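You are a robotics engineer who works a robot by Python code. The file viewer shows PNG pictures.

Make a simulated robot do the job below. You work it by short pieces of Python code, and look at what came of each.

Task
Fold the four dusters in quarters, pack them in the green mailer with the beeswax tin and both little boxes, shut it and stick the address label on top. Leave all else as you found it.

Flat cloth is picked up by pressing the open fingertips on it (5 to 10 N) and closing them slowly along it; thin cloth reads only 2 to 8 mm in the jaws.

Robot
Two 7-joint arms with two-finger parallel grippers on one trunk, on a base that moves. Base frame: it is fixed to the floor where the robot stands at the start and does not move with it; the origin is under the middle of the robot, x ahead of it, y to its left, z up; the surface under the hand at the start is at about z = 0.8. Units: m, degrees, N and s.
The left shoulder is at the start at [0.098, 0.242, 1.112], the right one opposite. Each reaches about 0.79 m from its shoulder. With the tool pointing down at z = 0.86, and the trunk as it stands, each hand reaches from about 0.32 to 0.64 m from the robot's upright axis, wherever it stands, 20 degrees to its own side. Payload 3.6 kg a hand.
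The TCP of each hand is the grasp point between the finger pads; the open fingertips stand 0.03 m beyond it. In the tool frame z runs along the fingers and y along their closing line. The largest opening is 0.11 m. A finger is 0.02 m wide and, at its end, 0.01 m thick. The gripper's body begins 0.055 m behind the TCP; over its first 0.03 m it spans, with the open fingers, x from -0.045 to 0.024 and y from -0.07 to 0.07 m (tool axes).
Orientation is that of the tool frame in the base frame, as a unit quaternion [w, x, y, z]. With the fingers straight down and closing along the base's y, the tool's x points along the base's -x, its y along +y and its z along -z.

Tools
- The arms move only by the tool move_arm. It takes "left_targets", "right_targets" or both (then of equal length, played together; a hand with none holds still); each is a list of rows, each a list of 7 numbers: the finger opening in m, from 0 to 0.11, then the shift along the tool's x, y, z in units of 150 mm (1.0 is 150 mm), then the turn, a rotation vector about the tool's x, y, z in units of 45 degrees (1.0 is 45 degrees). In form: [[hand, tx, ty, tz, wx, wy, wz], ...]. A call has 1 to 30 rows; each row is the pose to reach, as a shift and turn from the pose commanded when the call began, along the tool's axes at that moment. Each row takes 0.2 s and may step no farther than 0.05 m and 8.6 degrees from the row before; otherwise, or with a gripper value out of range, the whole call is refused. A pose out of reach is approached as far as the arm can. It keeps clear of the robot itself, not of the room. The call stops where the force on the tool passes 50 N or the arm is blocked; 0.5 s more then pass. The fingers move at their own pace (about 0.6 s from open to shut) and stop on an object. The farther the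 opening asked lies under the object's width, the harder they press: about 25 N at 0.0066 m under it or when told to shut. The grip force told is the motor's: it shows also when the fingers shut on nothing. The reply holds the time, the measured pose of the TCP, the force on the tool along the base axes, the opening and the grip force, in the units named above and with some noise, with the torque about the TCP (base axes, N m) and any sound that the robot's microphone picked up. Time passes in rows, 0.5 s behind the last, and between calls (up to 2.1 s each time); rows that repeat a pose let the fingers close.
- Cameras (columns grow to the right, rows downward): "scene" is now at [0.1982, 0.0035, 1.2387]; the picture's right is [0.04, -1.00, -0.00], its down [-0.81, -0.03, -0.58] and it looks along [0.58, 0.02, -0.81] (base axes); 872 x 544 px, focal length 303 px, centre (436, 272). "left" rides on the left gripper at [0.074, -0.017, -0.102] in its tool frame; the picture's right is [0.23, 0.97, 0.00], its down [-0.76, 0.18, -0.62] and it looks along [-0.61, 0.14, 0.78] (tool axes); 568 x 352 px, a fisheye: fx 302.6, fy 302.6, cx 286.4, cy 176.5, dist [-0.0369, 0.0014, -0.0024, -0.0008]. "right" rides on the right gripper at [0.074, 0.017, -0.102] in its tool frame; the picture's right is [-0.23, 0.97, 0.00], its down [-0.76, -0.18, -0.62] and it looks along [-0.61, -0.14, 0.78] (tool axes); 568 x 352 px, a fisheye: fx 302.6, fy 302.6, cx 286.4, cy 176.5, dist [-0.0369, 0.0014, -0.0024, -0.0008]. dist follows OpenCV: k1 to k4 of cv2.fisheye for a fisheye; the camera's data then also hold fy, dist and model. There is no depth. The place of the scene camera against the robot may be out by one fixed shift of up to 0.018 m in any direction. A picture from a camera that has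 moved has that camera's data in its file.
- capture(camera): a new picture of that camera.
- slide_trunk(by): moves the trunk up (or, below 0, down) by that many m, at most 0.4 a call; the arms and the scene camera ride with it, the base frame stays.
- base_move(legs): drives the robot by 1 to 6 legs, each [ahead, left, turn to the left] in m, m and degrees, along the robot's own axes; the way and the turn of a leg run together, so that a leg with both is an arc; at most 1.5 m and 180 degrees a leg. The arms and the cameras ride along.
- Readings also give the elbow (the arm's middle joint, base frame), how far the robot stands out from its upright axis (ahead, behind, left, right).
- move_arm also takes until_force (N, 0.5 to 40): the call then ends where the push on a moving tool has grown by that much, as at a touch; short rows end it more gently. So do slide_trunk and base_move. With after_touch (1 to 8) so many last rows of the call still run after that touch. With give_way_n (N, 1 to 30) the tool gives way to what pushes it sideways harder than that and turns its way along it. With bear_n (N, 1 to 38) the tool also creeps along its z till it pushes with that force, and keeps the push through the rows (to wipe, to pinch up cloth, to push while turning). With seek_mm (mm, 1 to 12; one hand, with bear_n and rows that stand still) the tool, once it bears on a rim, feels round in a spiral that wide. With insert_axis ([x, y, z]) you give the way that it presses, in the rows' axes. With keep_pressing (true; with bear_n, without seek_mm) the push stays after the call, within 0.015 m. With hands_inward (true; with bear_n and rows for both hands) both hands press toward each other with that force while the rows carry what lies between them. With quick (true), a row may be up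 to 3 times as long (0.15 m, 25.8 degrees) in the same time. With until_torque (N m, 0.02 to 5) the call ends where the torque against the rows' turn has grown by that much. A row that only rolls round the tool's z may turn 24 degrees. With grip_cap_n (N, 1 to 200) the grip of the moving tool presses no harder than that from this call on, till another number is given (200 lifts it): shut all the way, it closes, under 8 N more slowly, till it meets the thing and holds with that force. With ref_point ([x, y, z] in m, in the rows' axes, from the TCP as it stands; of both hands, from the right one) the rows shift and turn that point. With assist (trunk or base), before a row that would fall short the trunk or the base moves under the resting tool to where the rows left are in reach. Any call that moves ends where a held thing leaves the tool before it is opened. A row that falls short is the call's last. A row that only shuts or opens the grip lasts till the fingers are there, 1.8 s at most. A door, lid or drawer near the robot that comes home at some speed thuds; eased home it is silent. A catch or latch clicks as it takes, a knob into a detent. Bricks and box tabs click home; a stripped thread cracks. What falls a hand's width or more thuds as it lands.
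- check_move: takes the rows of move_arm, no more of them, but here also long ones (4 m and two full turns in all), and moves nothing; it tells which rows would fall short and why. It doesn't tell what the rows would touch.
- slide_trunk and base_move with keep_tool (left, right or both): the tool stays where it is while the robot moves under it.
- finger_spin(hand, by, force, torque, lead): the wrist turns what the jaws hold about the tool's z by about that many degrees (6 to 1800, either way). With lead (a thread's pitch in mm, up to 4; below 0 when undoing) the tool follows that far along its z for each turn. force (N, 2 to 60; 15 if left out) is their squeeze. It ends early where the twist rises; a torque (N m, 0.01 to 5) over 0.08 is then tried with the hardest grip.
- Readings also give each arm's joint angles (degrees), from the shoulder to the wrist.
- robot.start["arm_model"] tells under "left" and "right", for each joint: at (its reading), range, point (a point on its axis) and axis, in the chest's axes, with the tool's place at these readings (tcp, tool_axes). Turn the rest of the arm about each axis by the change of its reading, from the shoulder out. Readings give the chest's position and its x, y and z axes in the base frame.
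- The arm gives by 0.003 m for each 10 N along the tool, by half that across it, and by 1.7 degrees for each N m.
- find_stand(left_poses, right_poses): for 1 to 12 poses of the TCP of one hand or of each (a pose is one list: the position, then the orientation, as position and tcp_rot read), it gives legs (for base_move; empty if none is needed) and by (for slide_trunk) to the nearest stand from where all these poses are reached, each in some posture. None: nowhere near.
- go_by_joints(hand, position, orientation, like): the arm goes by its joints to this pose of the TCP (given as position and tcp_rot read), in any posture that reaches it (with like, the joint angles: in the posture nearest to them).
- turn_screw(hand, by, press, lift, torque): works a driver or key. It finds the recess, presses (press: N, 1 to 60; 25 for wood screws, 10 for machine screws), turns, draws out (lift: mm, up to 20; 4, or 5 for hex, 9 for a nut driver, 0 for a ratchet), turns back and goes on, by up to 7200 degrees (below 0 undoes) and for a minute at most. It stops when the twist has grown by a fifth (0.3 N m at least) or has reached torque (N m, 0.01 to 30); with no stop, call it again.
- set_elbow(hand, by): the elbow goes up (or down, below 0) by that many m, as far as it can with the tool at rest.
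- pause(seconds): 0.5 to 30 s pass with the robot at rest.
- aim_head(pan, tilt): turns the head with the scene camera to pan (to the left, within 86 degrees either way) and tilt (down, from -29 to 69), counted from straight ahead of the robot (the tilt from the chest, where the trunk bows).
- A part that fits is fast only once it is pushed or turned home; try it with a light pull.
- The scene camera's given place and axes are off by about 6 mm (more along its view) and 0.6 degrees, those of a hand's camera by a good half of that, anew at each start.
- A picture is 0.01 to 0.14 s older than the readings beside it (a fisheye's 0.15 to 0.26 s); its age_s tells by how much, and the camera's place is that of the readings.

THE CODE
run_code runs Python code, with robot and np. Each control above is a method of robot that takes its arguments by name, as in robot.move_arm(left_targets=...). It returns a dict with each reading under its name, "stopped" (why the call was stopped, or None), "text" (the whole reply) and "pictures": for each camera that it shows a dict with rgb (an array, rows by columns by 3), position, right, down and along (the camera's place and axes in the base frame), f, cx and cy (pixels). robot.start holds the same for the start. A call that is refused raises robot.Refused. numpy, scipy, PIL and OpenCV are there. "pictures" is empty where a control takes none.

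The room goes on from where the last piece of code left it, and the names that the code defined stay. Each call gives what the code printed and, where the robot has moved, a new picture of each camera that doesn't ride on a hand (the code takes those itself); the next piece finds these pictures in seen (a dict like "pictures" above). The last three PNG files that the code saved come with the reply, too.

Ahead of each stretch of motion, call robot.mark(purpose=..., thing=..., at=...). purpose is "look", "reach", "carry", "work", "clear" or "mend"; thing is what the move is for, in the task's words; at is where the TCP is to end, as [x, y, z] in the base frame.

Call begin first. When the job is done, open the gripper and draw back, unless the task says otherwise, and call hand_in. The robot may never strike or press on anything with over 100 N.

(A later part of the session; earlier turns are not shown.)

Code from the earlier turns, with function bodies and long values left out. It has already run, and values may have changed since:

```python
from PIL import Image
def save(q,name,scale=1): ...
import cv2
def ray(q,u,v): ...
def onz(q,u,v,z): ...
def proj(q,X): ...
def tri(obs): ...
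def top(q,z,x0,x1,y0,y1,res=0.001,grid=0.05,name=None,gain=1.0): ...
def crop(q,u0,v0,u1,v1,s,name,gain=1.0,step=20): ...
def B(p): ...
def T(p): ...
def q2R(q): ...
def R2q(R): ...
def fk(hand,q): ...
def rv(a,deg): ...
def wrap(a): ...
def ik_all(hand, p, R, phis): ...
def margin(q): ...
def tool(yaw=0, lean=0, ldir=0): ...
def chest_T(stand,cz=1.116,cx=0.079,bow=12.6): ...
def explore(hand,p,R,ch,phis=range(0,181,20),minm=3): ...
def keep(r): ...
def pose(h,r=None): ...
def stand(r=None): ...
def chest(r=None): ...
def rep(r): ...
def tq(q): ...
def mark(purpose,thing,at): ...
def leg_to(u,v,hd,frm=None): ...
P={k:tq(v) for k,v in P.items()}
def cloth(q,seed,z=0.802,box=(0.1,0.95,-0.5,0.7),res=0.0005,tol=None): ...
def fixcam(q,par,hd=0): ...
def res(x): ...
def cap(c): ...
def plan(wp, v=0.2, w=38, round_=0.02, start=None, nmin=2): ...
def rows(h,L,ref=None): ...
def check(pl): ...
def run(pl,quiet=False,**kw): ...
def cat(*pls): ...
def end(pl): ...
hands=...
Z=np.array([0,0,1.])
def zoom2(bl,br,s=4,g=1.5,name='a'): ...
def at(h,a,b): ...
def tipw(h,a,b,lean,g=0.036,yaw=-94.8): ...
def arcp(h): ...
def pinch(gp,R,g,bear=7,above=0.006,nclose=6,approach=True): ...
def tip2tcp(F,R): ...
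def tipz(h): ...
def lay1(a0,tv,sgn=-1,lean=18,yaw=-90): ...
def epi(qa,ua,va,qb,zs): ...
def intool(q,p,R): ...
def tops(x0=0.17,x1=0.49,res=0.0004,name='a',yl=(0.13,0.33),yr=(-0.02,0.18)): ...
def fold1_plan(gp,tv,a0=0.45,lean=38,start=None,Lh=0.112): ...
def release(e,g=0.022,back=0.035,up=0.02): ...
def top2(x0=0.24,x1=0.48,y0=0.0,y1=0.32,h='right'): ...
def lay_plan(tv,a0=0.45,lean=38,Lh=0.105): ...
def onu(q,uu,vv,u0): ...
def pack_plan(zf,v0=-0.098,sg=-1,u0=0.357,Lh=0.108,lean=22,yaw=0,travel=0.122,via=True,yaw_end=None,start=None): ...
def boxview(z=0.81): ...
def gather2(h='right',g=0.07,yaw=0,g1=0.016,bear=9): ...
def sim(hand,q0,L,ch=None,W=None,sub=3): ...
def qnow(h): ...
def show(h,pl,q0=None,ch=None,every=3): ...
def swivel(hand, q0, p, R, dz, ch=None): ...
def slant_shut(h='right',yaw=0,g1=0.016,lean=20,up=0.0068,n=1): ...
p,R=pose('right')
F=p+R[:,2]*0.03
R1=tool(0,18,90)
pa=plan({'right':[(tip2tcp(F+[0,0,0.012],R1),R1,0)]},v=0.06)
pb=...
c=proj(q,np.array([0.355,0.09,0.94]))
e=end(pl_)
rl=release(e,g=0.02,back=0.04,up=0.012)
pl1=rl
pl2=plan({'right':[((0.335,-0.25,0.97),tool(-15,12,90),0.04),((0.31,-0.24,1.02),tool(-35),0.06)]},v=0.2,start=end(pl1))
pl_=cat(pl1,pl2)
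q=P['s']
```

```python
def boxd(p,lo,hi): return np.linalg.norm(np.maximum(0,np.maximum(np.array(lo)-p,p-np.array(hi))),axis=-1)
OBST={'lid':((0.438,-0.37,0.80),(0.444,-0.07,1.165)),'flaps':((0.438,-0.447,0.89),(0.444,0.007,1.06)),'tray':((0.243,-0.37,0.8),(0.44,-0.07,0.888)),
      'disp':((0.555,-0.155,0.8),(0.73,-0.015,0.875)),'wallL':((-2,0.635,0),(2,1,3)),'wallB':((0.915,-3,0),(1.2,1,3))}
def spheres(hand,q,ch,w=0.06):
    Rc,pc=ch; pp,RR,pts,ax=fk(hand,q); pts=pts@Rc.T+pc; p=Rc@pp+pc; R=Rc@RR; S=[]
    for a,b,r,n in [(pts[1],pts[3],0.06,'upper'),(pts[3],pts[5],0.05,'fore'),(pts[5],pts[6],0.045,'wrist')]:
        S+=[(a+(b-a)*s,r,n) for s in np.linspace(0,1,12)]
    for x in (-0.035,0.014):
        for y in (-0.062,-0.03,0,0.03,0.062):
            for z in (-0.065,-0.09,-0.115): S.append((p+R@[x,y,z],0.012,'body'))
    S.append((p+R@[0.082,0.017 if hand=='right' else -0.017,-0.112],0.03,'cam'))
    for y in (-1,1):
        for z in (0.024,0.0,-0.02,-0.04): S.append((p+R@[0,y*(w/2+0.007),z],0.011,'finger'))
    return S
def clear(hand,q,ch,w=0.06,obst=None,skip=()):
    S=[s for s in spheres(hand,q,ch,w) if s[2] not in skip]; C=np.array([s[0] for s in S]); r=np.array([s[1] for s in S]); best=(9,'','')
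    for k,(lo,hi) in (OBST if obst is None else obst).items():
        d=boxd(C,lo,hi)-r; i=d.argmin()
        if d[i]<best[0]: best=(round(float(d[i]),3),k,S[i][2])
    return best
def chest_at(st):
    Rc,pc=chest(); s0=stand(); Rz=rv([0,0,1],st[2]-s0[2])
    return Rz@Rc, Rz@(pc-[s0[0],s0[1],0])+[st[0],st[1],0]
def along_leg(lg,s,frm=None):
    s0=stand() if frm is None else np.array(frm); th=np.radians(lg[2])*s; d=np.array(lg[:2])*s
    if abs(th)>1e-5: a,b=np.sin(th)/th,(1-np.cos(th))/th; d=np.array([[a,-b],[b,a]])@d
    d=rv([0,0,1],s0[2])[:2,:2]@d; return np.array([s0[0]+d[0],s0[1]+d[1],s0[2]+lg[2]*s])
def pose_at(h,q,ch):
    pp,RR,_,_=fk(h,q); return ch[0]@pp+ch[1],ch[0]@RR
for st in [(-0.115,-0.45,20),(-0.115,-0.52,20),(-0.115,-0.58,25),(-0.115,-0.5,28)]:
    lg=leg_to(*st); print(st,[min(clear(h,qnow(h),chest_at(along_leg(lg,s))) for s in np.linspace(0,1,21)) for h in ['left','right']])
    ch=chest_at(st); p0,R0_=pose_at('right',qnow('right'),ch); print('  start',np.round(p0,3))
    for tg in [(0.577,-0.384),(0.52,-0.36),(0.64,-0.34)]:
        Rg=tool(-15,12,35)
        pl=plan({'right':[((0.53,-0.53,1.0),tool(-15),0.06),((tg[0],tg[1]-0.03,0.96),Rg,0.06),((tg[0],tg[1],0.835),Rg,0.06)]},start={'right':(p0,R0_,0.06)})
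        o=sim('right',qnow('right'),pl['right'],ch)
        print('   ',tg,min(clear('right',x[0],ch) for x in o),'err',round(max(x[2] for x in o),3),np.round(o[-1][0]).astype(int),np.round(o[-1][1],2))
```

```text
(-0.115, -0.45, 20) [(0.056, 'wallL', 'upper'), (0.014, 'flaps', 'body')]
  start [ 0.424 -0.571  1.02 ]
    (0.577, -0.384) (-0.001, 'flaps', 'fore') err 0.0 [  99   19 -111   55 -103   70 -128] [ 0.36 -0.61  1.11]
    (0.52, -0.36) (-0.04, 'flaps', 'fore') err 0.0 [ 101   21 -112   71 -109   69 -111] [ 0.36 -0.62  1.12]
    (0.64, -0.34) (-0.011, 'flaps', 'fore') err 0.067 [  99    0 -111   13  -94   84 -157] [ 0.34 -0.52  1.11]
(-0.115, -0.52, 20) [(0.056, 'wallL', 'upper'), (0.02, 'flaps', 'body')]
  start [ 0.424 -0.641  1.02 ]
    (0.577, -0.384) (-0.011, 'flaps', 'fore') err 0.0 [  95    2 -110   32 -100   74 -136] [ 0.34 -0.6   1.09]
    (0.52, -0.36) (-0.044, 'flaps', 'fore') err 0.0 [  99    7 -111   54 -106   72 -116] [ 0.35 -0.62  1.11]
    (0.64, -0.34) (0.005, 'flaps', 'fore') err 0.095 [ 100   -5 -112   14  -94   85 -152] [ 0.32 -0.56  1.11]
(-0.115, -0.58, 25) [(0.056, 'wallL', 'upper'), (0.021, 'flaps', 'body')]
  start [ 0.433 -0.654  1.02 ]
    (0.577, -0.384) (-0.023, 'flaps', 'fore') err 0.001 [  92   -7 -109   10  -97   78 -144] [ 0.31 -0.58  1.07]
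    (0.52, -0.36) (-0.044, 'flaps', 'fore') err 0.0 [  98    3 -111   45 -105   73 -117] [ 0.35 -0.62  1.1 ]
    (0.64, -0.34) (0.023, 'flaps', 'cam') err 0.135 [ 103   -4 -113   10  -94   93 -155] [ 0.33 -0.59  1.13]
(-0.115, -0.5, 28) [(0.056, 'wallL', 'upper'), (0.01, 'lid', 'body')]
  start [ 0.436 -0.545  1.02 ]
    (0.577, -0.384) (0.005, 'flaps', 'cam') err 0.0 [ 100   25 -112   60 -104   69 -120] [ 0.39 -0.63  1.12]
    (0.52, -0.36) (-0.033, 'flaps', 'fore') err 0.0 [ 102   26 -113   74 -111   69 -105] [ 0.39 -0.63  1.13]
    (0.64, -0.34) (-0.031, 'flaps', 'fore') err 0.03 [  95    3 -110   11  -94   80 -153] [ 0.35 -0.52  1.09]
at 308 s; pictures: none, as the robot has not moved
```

```python
def drive_clear(sts):
    frm=stand(); legs=[]; res=[(9,),(9,)]
    for st in sts:
        lg=leg_to(*st,frm=frm); legs.append(lg)
        for i,h in enumerate(['left','right']):
            ob={k:v for k,v in OBST.items() if k!='wallL'}
            res[i]=min(res[i],min(clear(h,qnow(h),chest_at(along_leg(lg,s,frm)),obst=ob) for s in np.linspace(0,1,21)))
        frm=np.array(st)
    return legs,res
for sts in [[(-0.16,-0.2,0.8),(-0.11,-0.45,22)],[(-0.16,-0.25,0.8),(-0.11,-0.5,22)],[(-0.11,-0.48,14)],[(-0.16,-0.25,0.8),(-0.11,-0.52,30)]]:
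    legs,res=drive_clear(sts); st=sts[-1]; print(sts,res)
    ch=chest_at(st); p0,R0_=pose_at('right',qnow('right'),ch); print('  start',np.round(p0,3))
    for tg in [(0.577,-0.384),(0.52,-0.36),(0.64,-0.34)]:
      for yaw,lean,ld in [(-90,30,90),(-115,32,65)]:
        Rg=tool(yaw,lean,ld)
        pl=plan({'right':[((0.52,-0.57,1.0),tool(yaw*0.7,15,ld),0.06),((tg[0],tg[1]-0.07,0.94),Rg,0.06),(tip2tcp((tg[0],tg[1],0.81),Rg),Rg,0.06)]},start={'right':(p0,R0_,0.06)})
        o=sim('right',qnow('right'),pl['right'],ch)
        print('   ',tg,yaw,min(clear('right',x[0],ch) for x in o),'err',round(max(x[2] for x in o),3),np.round(o[-1][0]).astype(int),np.round(o[-1][1],2))
```

```text
[(-0.16, -0.2, 0.8), (-0.11, -0.45, 22)] [(0.036, 'flaps', 'body'), (0.036, 'flaps', 'body')]
  start [ 0.433 -0.553  1.02 ]
    (0.577, -0.384) -90 (0.039, 'flaps', 'body') err 0.0 [  93   34 -103   60  -78   60  -70] [ 0.37 -0.68  1.09]
    (0.577, -0.384) -115 (0.021, 'flaps', 'body') err 0.0 [  94   40 -104   77  -99   45  -19] [ 0.37 -0.71  1.09]
    (0.52, -0.36) -90 (0.002, 'flaps', 'body') err 0.0 [  95   37 -105   77  -86   52  -51] [ 0.37 -0.7   1.1 ]
    (0.52, -0.36) -115 (-0.017, 'flaps', 'fore') err 0.0 [  95   41 -106   91 -114   45    1] [ 0.37 -0.72  1.1 ]
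    (0.64, -0.34) -90 (0.019, 'flaps', 'fore') err 0.03 [  92    9 -100    9  -73   82 -100] [ 0.36 -0.54  1.08]
    (0.64, -0.34) -115 (0.039, 'flaps', 'body') err 0.0 [ 91  22 -98  44 -86  53 -43] [ 0.37 -0.62  1.07]
[(-0.16, -0.25, 0.8), (-0.11, -0.5, 22)] [(-0.01, 'flaps', 'body'), (0.052, 'lid', 'body')]
  start [ 0.433 -0.603  1.02 ]
    (0.577, -0.384) -90 (0.059, 'flaps', 'body') err 0.0 [  92   25 -100   52  -80   62  -69] [ 0.37 -0.68  1.08]
    (0.577, -0.384) -115 (0.021, 'flaps', 'body') err 0.0 [  92   32 -101   71 -102   47  -17] [ 0.37 -0.72  1.08]
    (0.52, -0.36) -90 (0.002, 'flaps', 'body') err 0.0 [  93   29 -102   70  -88   54  -49] [ 0.37 -0.7   1.09]
    (0.52, -0.36) -115 (-0.017, 'flaps', 'fore') err 0.0 [  93   33 -103   84 -116   47    3] [ 0.37 -0.72  1.09]
    (0.64, -0.34) -90 (0.036, 'flaps', 'fore') err 0.048 [ 93   5 -99   8 -76  81 -96] [ 0.35 -0.57  1.08]
    (0.64, -0.34) -115 (0.03, 'flaps', 'fore') err 0.0 [ 89  10 -94  27 -87  56 -49] [ 0.36 -0.6   1.06]
[(-0.11, -0.48, 14)] [(0.014, 'lid', 'body'), (0.02, 'flaps', 'body')]
  start [ 0.414 -0.657  1.02 ]
    (0.577, -0.384) -90 (0.059, 'flaps', 'body') err 0.0 [ 90  10 -98  33 -80  70 -82] [ 0.34 -0.64  1.07]
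    (0.577, -0.384) -115 (0.021, 'flaps', 'body') err 0.0 [ 91  20 -98  60 -98  51 -28] [ 0.34 -0.7   1.07]
    (0.52, -0.36) -90 (0.002, 'flaps', 'body') err 0.0 [  92   18 -100   60  -87   59  -59] [ 0.34 -0.69  1.08]
    (0.52, -0.36) -115 (-0.017, 'flaps', 'fore') err 0.0 [  92   22 -101   76 -111   49   -7] [ 0.34 -0.71  1.08]
    (0.64, -0.34) -90 (0.067, 'flaps', 'fore') err 0.109 [  98    2 -100   13  -79   87  -99] [ 0.33 -0.6   1.11]
    (0.64, -0.34) -115 (0.021, 'flaps', 'fore') err 0.034 [ 91  -3 -92  12 -85  64 -63] [ 0.32 -0.58  1.08]
[(-0.16, -0.25, 0.8), (-0.11, -0.52, 30)] [(-0.01, 'flaps', 'body'), (0.033, 'flaps', 'body')]
  start [ 0.442 -0.546  1.02 ]
    (0.577, -0.384) -90 (0.033, 'flaps', 'body') err 0.0 [  94   38 -104   64  -80   56  -61] [ 0.4  -0.7   1.09]
    (0.577, -0.384) -115 (0.021, 'flaps', 'body') err 0.0 [  95   43 -106   79 -104   44   -8] [ 0.4  -0.73  1.1 ]
    (0.52, -0.36) -90 (0.002, 'flaps', 'body') err 0.0 [  96   40 -106   79  -89   49  -42] [ 0.4  -0.71  1.1 ]
    (0.52, -0.36) -115 (-0.017, 'flaps', 'fore') err 0.0 [  96   42 -107   91 -120   46   12] [ 0.4  -0.73  1.1 ]
    (0.64, -0.34) -90 (0.031, 'flaps', 'fore') err 0.016 [ 90  12 -99   9 -73  78 -94] [ 0.37 -0.56  1.07]
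    (0.64, -0.34) -115 (0.033, 'flaps', 'body') err 0.0 [ 91  27 -99  48 -90  50 -33] [ 0.39 -0.64  1.08]
at 308 s; pictures: none, as the robot has not moved
```

```python
legs,res=drive_clear([(-0.16,-0.19,0.8),(-0.11,-0.46,22)]); print(legs,res)
mark('reach','pink duster',(0.433,-0.563,1.02))
r=rep(robot.base_move(legs=legs))
hands(); P['s']=cap('scene')
```

```text
[[-0.00343514299409786, -0.24134976275140127, -6.661338147750939e-16], [-0.004378859526305883, -0.27612855747894055, 21.2]] [(0.041, 'flaps', 'body'), (0.036, 'flaps', 'body')]
t 312.2 stopped None stand [-0.109 -0.461 22.3  ] chest z 1.137 out [0.59, 0.28, 0.53, 0.57]
  L [0.2813 0.0081 0.981 ] z [ 0.01  0.   -1.  ] x [-0.37  0.93 -0.  ] w 0.0403 g 0.1 F [-1.2  0.3 -0.1] el [0.   0.09 1.14] q [ 103   51  -86   94  131 -117   -8]
  R [ 0.4348 -0.5608  1.0198] z [-0.  0. -1.] x [-0.97  0.23  0.  ] w 0.0598 g 0.0 F [ 0.3 -0.4  0.2] el [ 0.31 -0.82  1.23] q [ 136   58 -120  111 -104  102 -128]
  >> stops so far: 1, the hardest at 60 N
at 312 s; pictures: scene, hands.png
```

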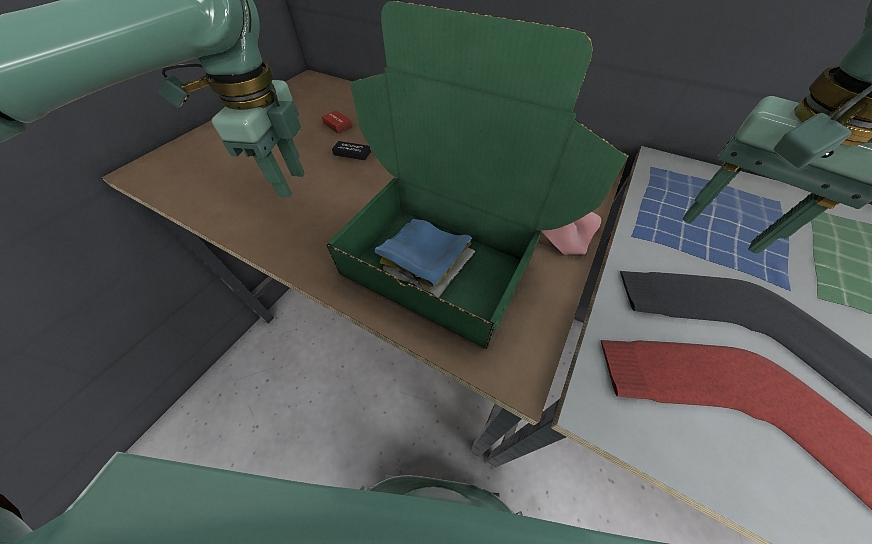

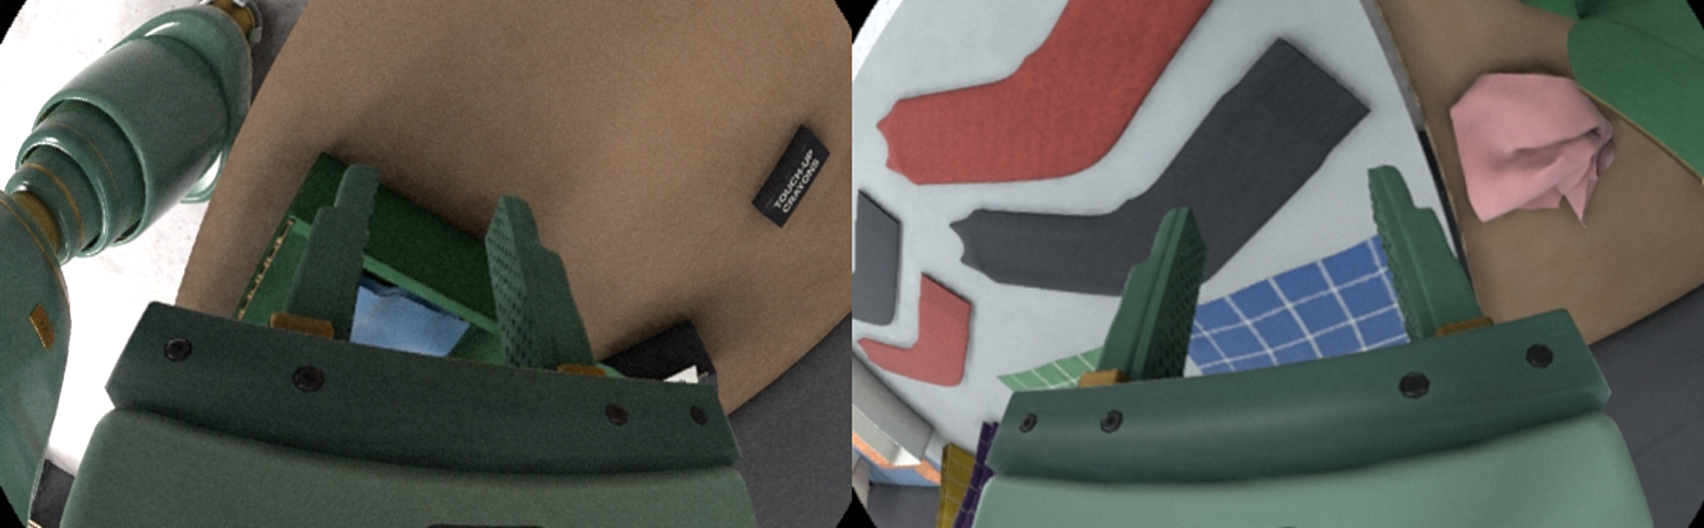

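```python
def avg(c,n=4):
    qs=[cap(c) for _ in range(n)]; q=dict(qs[-1]); q['rgb']=np.mean([x['rgb'].astype(float) for x in qs],0).astype(np.uint8); return q
P['right']=avg('right'); Pk1=P['right']; Pk1s=P['s']
crop(P['right'],385,25,535,165,7,'a',1.25)
top(P['right'],0.805,0.44,0.72,-0.50,-0.24,res=0.0003,grid=0.02,name='b',gain=1.3)
crop(P['s'],530,195,620,270,10,'c',1.3)
```

```text
at 312 s; pictures: a.png, b.png, c.png
```

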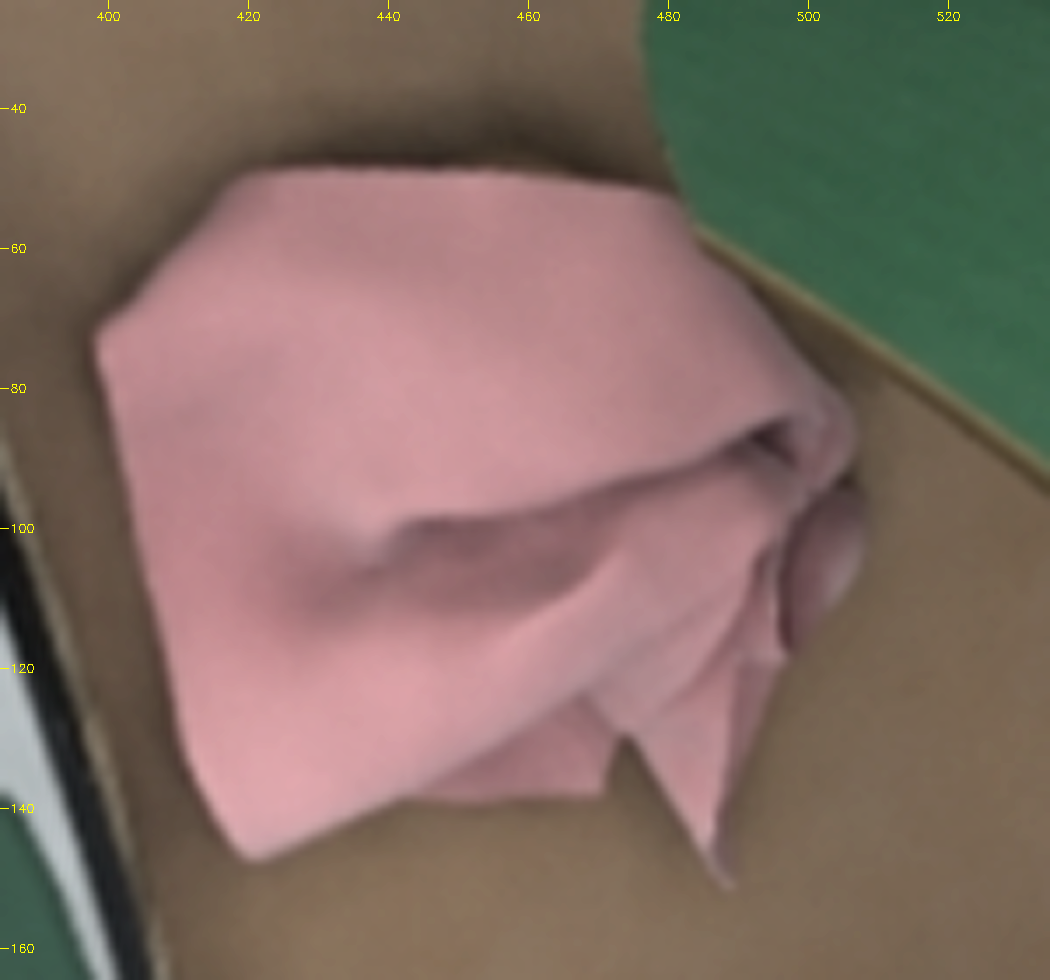

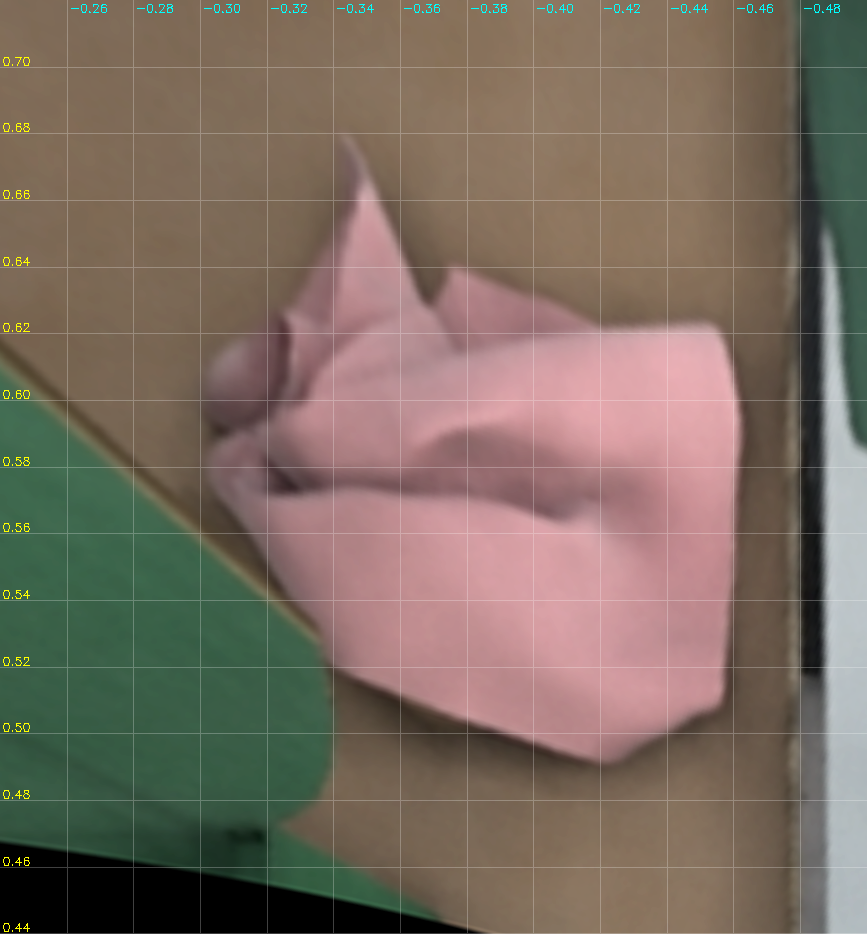

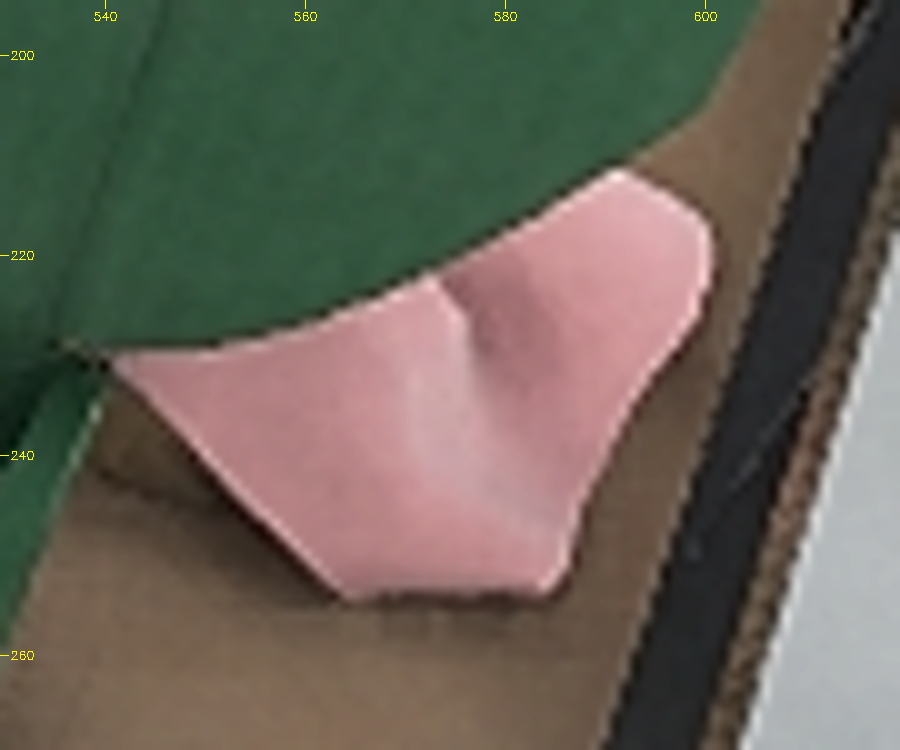

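```python
ch=chest(); q0=qnow('right'); p0,R0_=pose('right')
res=[]
for ld in [45,60,75]:
  for lean in [25,35,45]:
    for yaw in [0,-30,-90,-120,-150,-180]:
        Rg=tool(yaw,lean,ld); pg=tip2tcp((0.66,-0.348,0.812),Rg)
        pl=plan({'right':[((0.54,-0.54,1.0),tool(yaw*0.6,lean*0.6,ld),0.05),(pg-Rg[:,2]*0.07+Z*0.05,Rg,0.05),(pg,Rg,0.05)]},v=0.35,w=70)
        o=sim('right',q0,pl['right'],ch)
        c=min(clear('right',x[0],ch,0.05) for x in o); er=max(x[2] for x in o)
        if c[0]>0.012 and er<0.002: print(ld,lean,yaw,c,np.round(o[-1][0]).astype(int),'y',np.round(Rg[:,1],2))
```

```text
45 35 -90 (0.032, 'flaps', 'fore') [  91   24  -99   51 -106   45  -48] y [ 0.91 -0.09  0.41]
45 35 -120 (0.032, 'flaps', 'fore') [  90   24  -98   51 -107   46  -19] y [ 0.83 -0.53  0.15]
45 35 -150 (0.032, 'flaps', 'fore') [  89   24  -96   51 -109   46   11] y [ 0.53 -0.83 -0.15]
45 35 -180 (0.032, 'flaps', 'fore') [  89   24  -94   51 -110   47   41] y [ 0.09 -0.91 -0.41]
45 45 -90 (0.036, 'flaps', 'body') [  88   29  -99   61 -116   31  -32] y [ 0.85 -0.15  0.5 ]
45 45 -120 (0.036, 'flaps', 'body') [  87   29  -97   61 -117   32   -3] y [ 0.81 -0.55  0.18]
45 45 -150 (0.031, 'flaps', 'body') [  86   29  -95   61 -119   33   26] y [ 0.55 -0.81 -0.18]
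45 45 -180 (0.03, 'flaps', 'body') [  85   30  -93   61 -120   34   56] y [ 0.15 -0.85 -0.5 ]
60 35 0 (0.031, 'flaps', 'cam') [  90   21  -99   40  -84   48 -160] y [-0.08  0.86  0.5 ]
60 35 -30 (0.024, 'flaps', 'cam') [  90   21  -98   40  -85   48 -130] y [0.41 0.71 0.57]
60 35 -90 (0.045, 'flaps', 'body') [ 89  21 -96  40 -87  49 -70] y [ 0.95 -0.08  0.29]
60 35 -120 (0.045, 'flaps', 'body') [ 89  21 -95  40 -87  49 -40] y [ 0.87 -0.5   0.  ]
60 35 -150 (0.045, 'flaps', 'body') [ 89  22 -95  40 -88  50 -10] y [ 0.55 -0.79 -0.29]
60 35 -180 (0.045, 'flaps', 'body') [ 89  22 -94  40 -89  50  20] y [ 0.08 -0.86 -0.5 ]
60 45 0 (0.027, 'flaps', 'cam') [  87   28  -95   50  -80   35 -158] y [-0.13  0.78  0.61]
60 45 -30 (0.027, 'flaps', 'cam') [  86   28  -95   50  -81   35 -128] y [0.35 0.61 0.71]
60 45 -90 (0.046, 'flaps', 'body') [ 86  28 -94  50 -82  35 -68] y [ 0.93 -0.13  0.35]
60 45 -120 (0.046, 'flaps', 'body') [ 86  28 -93  50 -83  36 -37] y [ 0.87 -0.5   0.  ]
60 45 -150 (0.045, 'flaps', 'body') [ 85  28 -93  50 -83  36  -7] y [ 0.57 -0.74 -0.35]
60 45 -180 (0.045, 'flaps', 'body') [ 85  28 -92  50 -83  36  23] y [ 0.13 -0.78 -0.61]
75 45 0 (0.046, 'flaps', 'body') [  85   18  -90   25  -63   56 -188] y [-0.07  0.73  0.68]
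75 45 -30 (0.047, 'flaps', 'body') [  85   18  -90   25  -63   56 -158] y [0.43 0.59 0.68]
75 45 -90 (0.046, 'flaps', 'body') [ 85  18 -90  25 -63  56 -98] y [ 0.98 -0.07  0.18]
75 45 -120 (0.045, 'flaps', 'body') [ 85  18 -91  25 -63  56 -68] y [ 0.89 -0.43 -0.18]
75 45 -150 (0.045, 'flaps', 'body') [ 85  18 -91  25 -63  56 -38] y [ 0.55 -0.67 -0.5 ]
75 45 -180 (0.045, 'flaps', 'body') [ 85  18 -91  25 -62  56  -8] y [ 0.07 -0.73 -0.68]
at 312 s; pictures: none, as the robot has not moved
```

```python
Rg=tool(-150,35,48); hv=np.array([0.615,-0.395,0.945])
pl=plan({'right':[((0.53,-0.555,1.01),tool(-75,16,60),0.05),((0.585,-0.47,0.985),tool(-125,29,52),0.05),(hv,Rg,0.05)]},v=0.2,w=40,round_=0.03)
o=show('right',pl); print(min(clear('right',x[0],ch,0.05) for x in o))
if min(clear('right',x[0],ch,0.05) for x in o)[0]>0.02 and check(pl):
    mark('reach','pink duster',hv); r=run(pl)
    hands(); P['right']=avg('right'); Pk2=P['right']
    top(P['right'],0.805,0.44,0.72,-0.50,-0.24,res=0.0003,grid=0.02,name='b',gain=1.3)
```

```text
0 [ 0.439 -0.561  1.019] el [ 0.31 -0.82  1.23] wr [ 0.44 -0.56  1.21] q [ 136   58 -119  110 -104  101 -126] err 0.0 margin 27 j 3
3 [ 0.474 -0.558  1.016] el [ 0.31 -0.82  1.21] wr [ 0.47 -0.58  1.2 ] q [ 131   59 -116  104 -103   96 -108] err 0.0 margin 30 j 3
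6 [ 0.51  -0.556  1.012] el [ 0.32 -0.82  1.2 ] wr [ 0.49 -0.6   1.2 ] q [ 127   60 -113   99 -102   90  -87] err 0.0 margin 33 j 3
9 [ 0.541 -0.538  1.005] el [ 0.33 -0.81  1.19] wr [ 0.51 -0.59  1.18] q [ 122   58 -109   94 -101   82  -62] err 0.0 margin 37 j 3
12 [ 0.567 -0.498  0.993] el [ 0.34 -0.79  1.18] wr [ 0.52 -0.57  1.17] q [ 116   53 -106   90 -101   72  -35] err 0.0 margin 41 j 3
15 [ 0.594 -0.448  0.973] el [ 0.36 -0.75  1.16] wr [ 0.53 -0.52  1.14] q [ 110   47 -103   84 -106   63   -4] err 0.0 margin 44 j 3
18 [ 0.615 -0.395  0.945] el [ 0.37 -0.71  1.14] wr [ 0.54 -0.48  1.1 ] q [ 104   38 -100   76 -110   56   19] err 0.0 margin 46 j 3
(0.042, 'flaps', 'body')
check: 19 rows every row is in reach
t 317.0 stopped None stand [-0.11  -0.461 22.3  ] chest z 1.1376 out [0.72, 0.28, 0.53, 0.48]
  L [0.281  0.0087 0.9809] z [ 0.01  0.   -1.  ] x [-0.37  0.93 -0.  ] w 0.0403 g 0.0 F [-1.3  0.6 -0.5] el [0.   0.09 1.14] q [ 103   51  -86   94  131 -117   -8]
  R [ 0.6146 -0.3947  0.9451] z [ 0.38  0.43 -0.82] x [0.75 0.38 0.55] w 0.0497 g 0.0 F [ 0.4 -0.3  0.3] el [ 0.37 -0.71  1.14] q [ 103   38  -99   76 -111   56   18]
  >> right joints allow a turn about the tool's z of: [160.0, -190.0]
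  >> stops so far: 1, the hardest at 60 N
at 317 s; pictures: scene, hands.png, b.png
```

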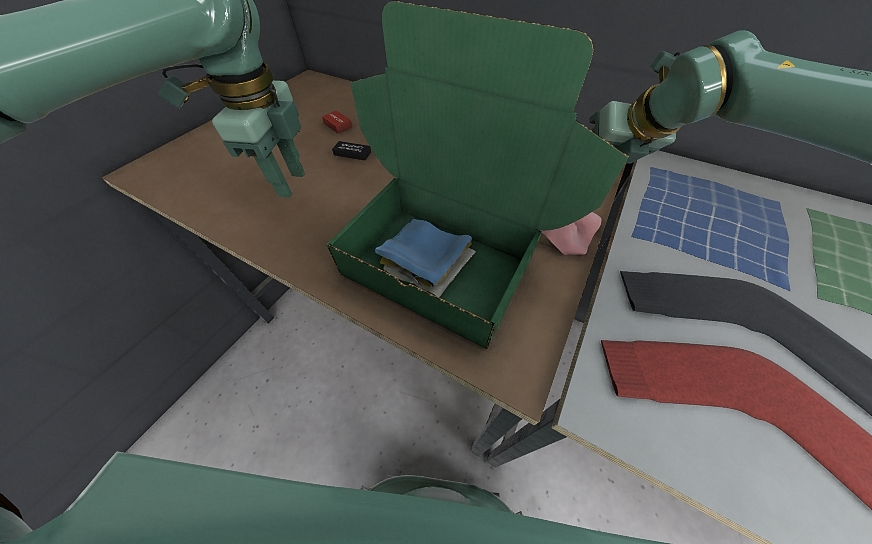

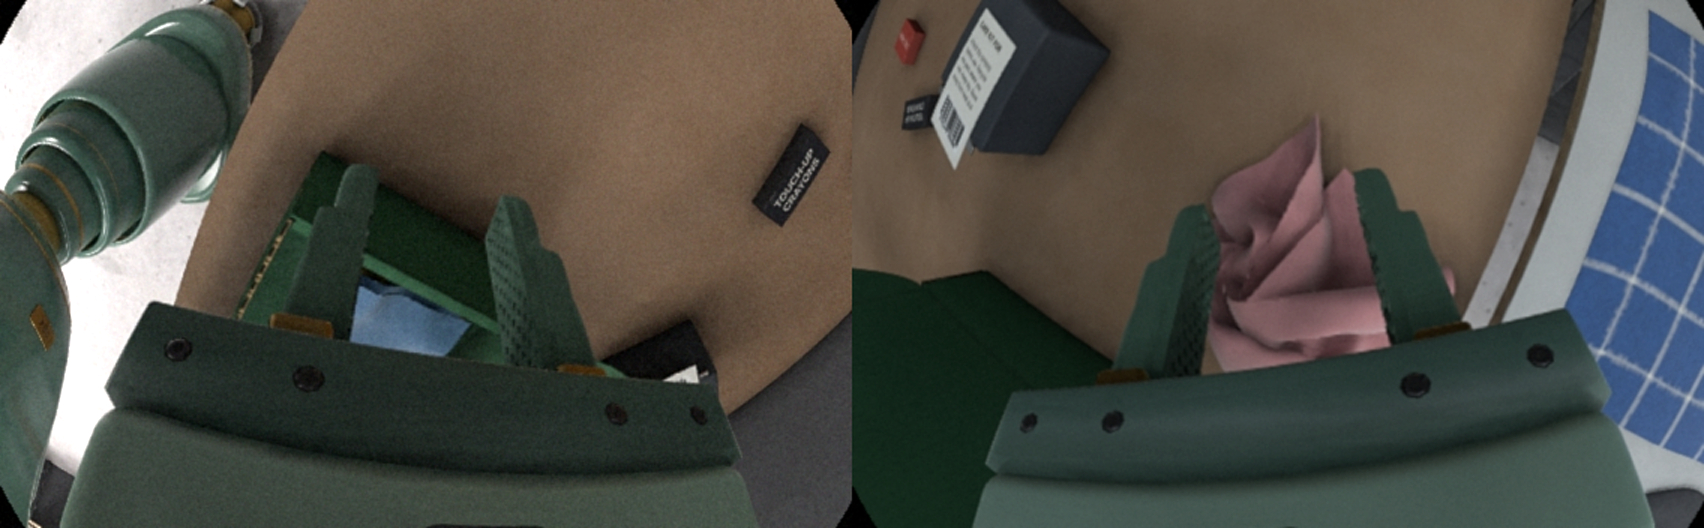

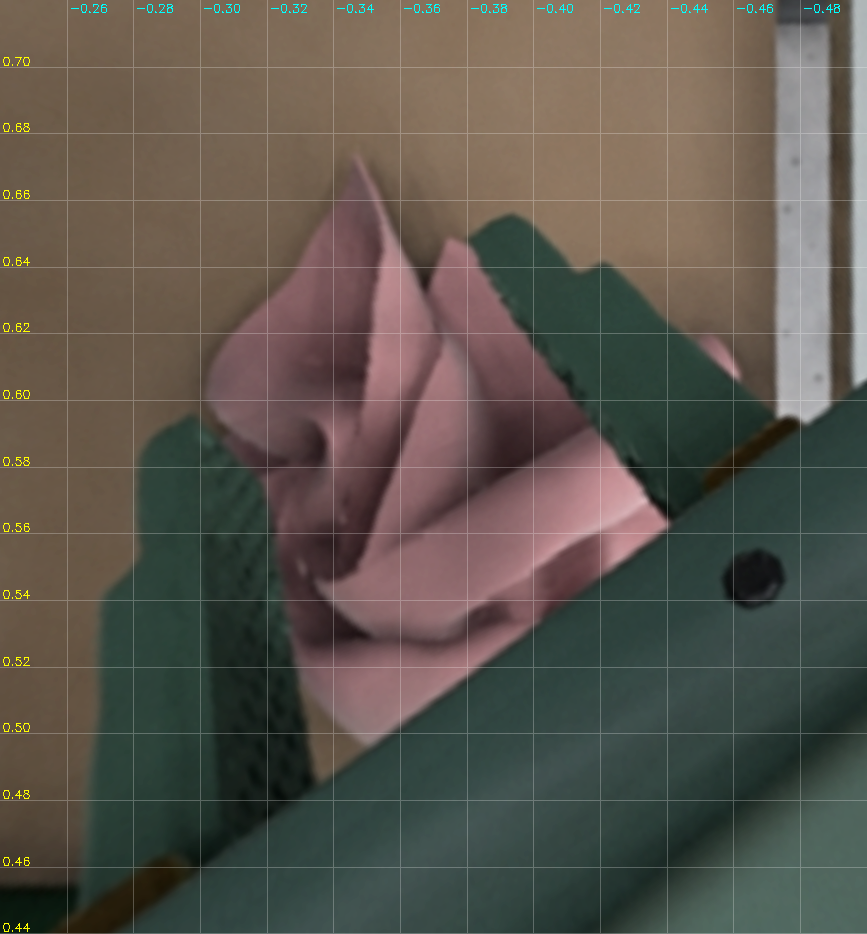

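```python
crop(Pk2,225,65,375,255,6,'a',1.5)
print('tip',tri([(Pk1,489,151),(Pk2,310,77)]))
print('c2',tri([(Pk1,470,138),(Pk2,328,113)]))
print('c3',tri([(Pk1,474,129),(Pk2,318,148)]))
print('c4',tri([(Pk1,496,102),(Pk2,250,197)]))
print('c5',tri([(Pk1,421,147),(Pk2,398,180),(Pk1s,591,211)]))
print('c6',tri([(Pk1,399,73),(Pk1s,584,253)]),tri([(Pk1,420,49),(Pk1s,564,254)]))
print('ridge',tri([(Pk1,440,100),(Pk1s,573,222)]))
```

```text
tip (array([ 0.671 , -0.3491,  0.8131]), [0.0011, 0.0011])
c2 (array([ 0.6474, -0.3728,  0.797 ]), [0.0006, 0.0006])
c3 (array([ 0.6161, -0.3778,  0.8195]), [0.0028, 0.0028])
c4 (array([ 0.5644, -0.352 ,  0.8511]), [0.0018, 0.0018])
c5 (array([ 0.6195, -0.4497,  0.8157]), [0.0073, 0.0028, 0.0094])
c6 (array([ 0.5049, -0.457 ,  0.8156]), [0.0006, 0.0006]) (array([ 0.4868, -0.4244,  0.8137]), [0.0004, 0.0004])
ridge (array([ 0.5479, -0.4193,  0.8357]), [0.0047, 0.0047])
at 317 s; pictures: a.png
```

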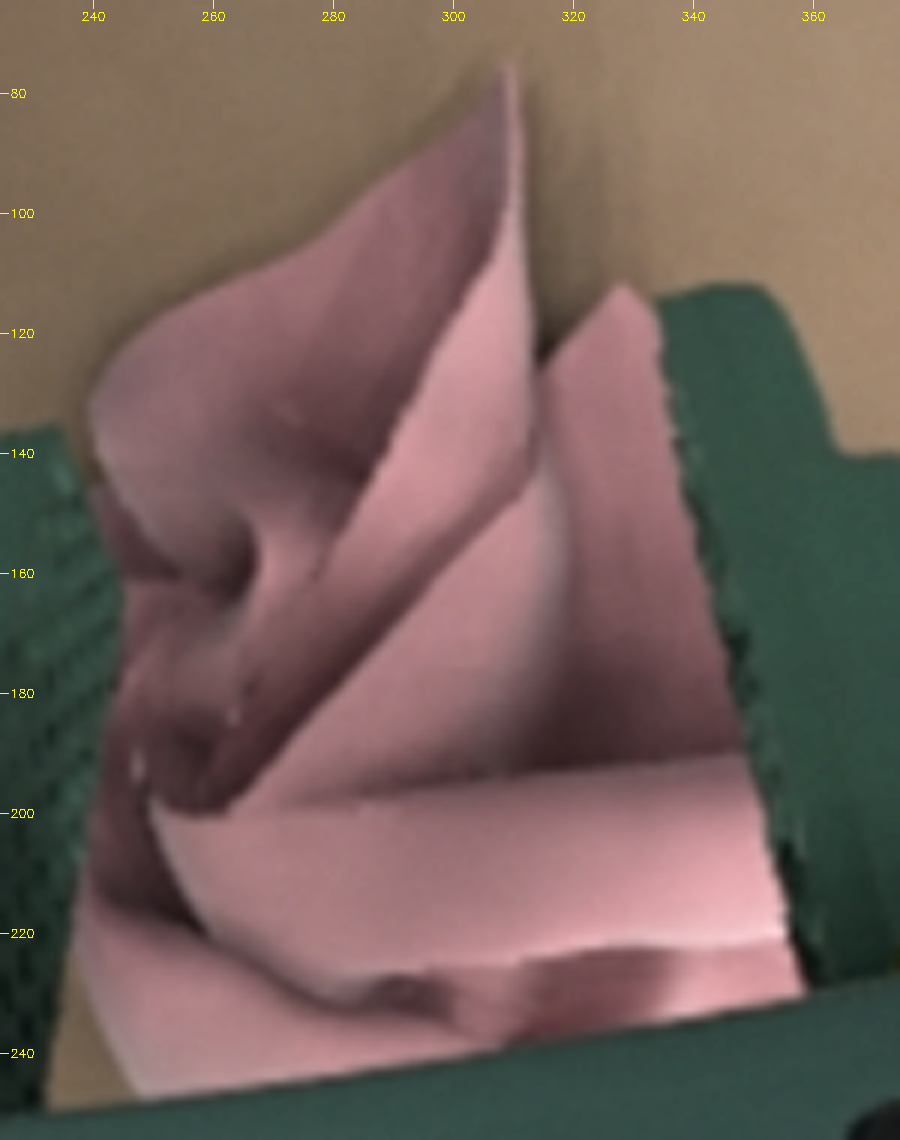

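```python
Rg=tool(-172,35,48); print(np.round(Rg,2))
def fing_pts(F,R,w):
    out=[]
    for s in (-1,1):
        out.append(np.array([F+R@[x,s*(w/2+t),0] for x in (-0.01,0.01) for t in (0,0.008)]))
    return out
Fg=np.array([0.661,-0.347,0.8155]); wg=0.03
for a in fing_pts(Fg,Rg,wg): print(np.round(a,3).tolist())
pg=tip2tcp(Fg,Rg); pre=pg+[0.004,-0.002,0.03]
pl=plan({'right':[(pre+[0,-0.005,0.02],Rg,wg),(pre,Rg,wg)]},v=0.14)
o=show('right',pl); c=min(clear('right',x[0],ch,0.05) for x in o); print(c)
if c[0]>0.02 and check(pl):
    mark('reach','pink duster',pg); r=run(pl)
    hands(); P['right']=avg('right'); Pk3=P['right']
    crop(Pk3,200,40,380,250,5,'a',1.5)
```

```text
[[ 0.9   0.22  0.38]
 [ 0.04 -0.9   0.43]
 [ 0.44 -0.37 -0.82]]
[[0.649, -0.334, 0.817], [0.647, -0.327, 0.82], [0.667, -0.333, 0.825], [0.665, -0.326, 0.828]]
[[0.655, -0.361, 0.806], [0.657, -0.368, 0.803], [0.673, -0.36, 0.814], [0.675, -0.367, 0.811]]
0 [ 0.618 -0.392  0.94 ] el [ 0.37 -0.7   1.13] wr [ 0.55 -0.47  1.1 ] q [ 102   37  -99   74 -110   56   20] err 0.0 margin 48 j 3
3 [ 0.648 -0.37   0.894] el [ 0.38 -0.66  1.1 ] wr [ 0.57 -0.45  1.05] q [  95   28  -95   58 -107   53   29] err 0.0 margin 51 j 2
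5 [ 0.653 -0.362  0.87 ] el [ 0.37 -0.64  1.08] wr [ 0.58 -0.44  1.03] q [  92   25  -94   51 -106   51   28] err 0.0 margin 47 j 2
(0.041, 'flaps', 'fore')
check: 6 rows every row is in reach
t 318.6 stopped None stand [-0.11  -0.461 22.3  ] chest z 1.1376 out [0.77, 0.28, 0.53, 0.41]
  L [0.281  0.0087 0.981 ] z [ 0.01  0.   -1.  ] x [-0.37  0.93 -0.  ] w 0.0403 g 0.0 F [-1.3  0.5 -0.4] el [0.   0.09 1.14] q [ 103   51  -86   94  131 -117   -8]
  R [ 0.6538 -0.362   0.8705] z [ 0.38  0.42 -0.82] x [0.9  0.04 0.43] w 0.0296 g 0.0 F [ 0.5 -0.1  0.2] el [ 0.37 -0.64  1.08] q [  92   25  -94   51 -106   51   28]
  >> right joints allow a turn about the tool's z of: [150.0, -200.0]
  >> stops so far: 1, the hardest at 60 N
at 319 s; pictures: scene, hands.png, a.png
```

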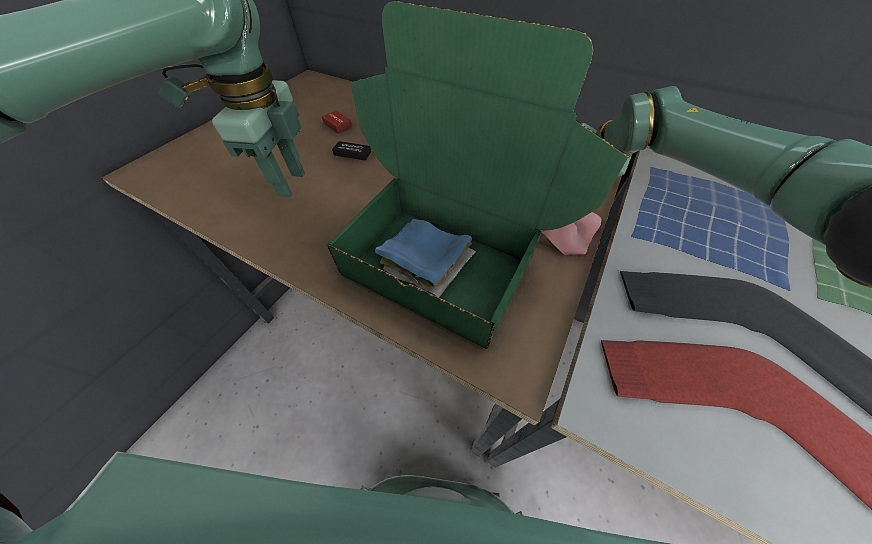

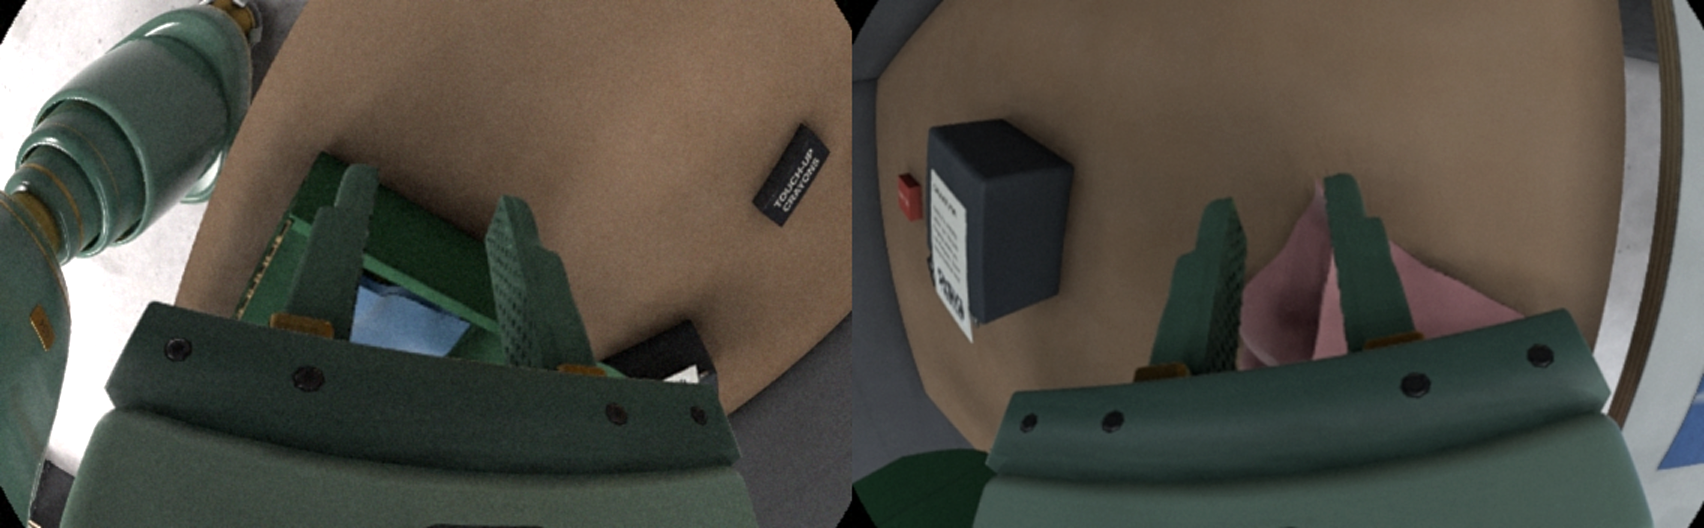

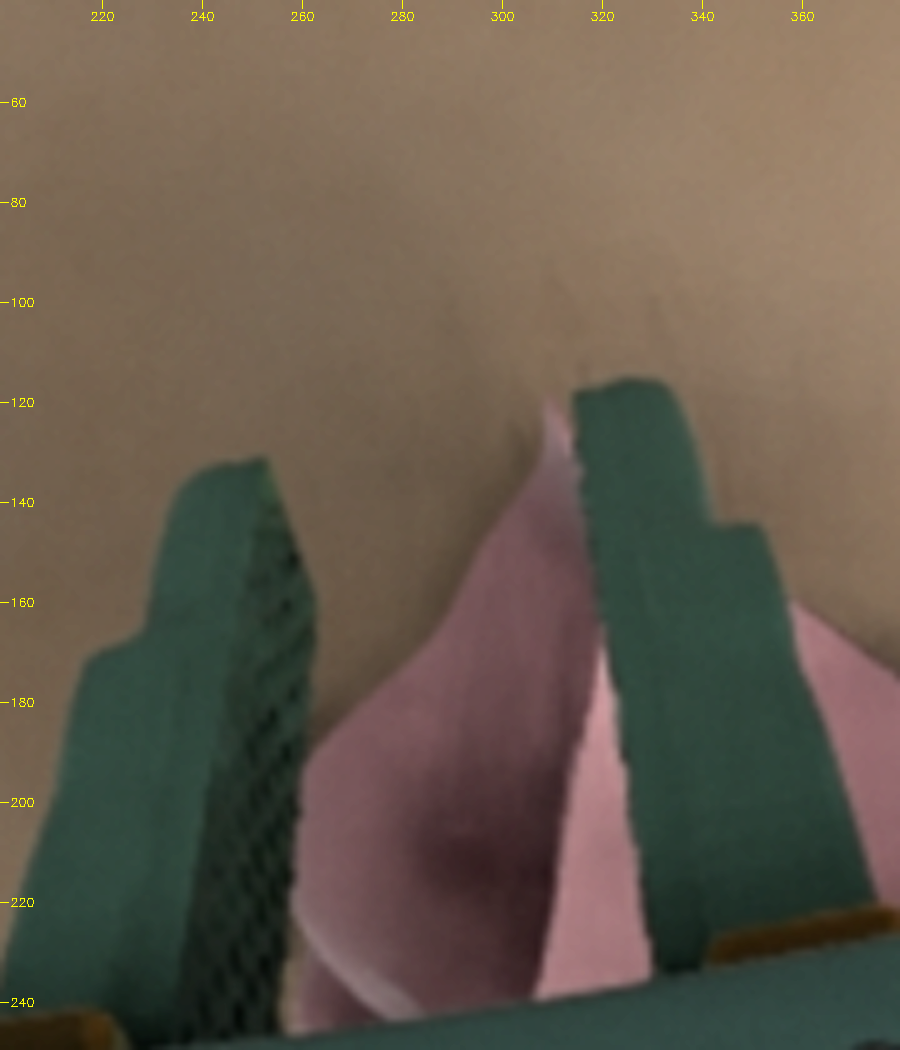

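```python
print('tip',tri([(Pk1,489,151),(Pk2,310,77),(Pk3,309,119)]),tri([(Pk2,310,77),(Pk3,309,119)]))
def overlay(q,polys,box,s,gain=1.5):
    u0,v0,u1,v1=box
    im=np.clip(cv2.resize(q['rgb'][v0:v1,u0:u1],None,fx=s,fy=s,interpolation=cv2.INTER_CUBIC).astype(float)*gain,0,255).astype(np.uint8).copy()
    for pl_,col in polys:
        uv=np.array([proj(q,np.array(p)) for p in pl_]).reshape(-1,2)
        cv2.polylines(im,[np.round((uv+0.5-[u0,v0])*s).astype(np.int32)],True,col,1)
    return im
def padpolys(F,R,w):
    return [([F+R@[x,s*w/2,z] for x,z in [(-0.01,0),(0.01,0),(0.01,-0.02),(-0.01,-0.02)]],c) for s,c in [(-1,(255,255,0)),(1,(0,255,255)),(0,(255,0,0))]]
Fg=np.array([0.661,-0.349,0.8145]); pp=padpolys(Fg,Rg,0.03)
Image.fromarray(np.concatenate([overlay(Pk1,pp,(440,90,520,170),8),overlay(Pk2,pp,(265,60,345,140),8),overlay(Pk3,pp,(260,100,340,180),8)],1)).save('a.png')
```

```text
tip (array([ 0.6722, -0.3479,  0.8119]), [0.0006, 0.0019, 0.0015]) (array([ 0.6723, -0.3496,  0.8159]), [0.0017, 0.0017])
at 319 s; pictures: a.png
```

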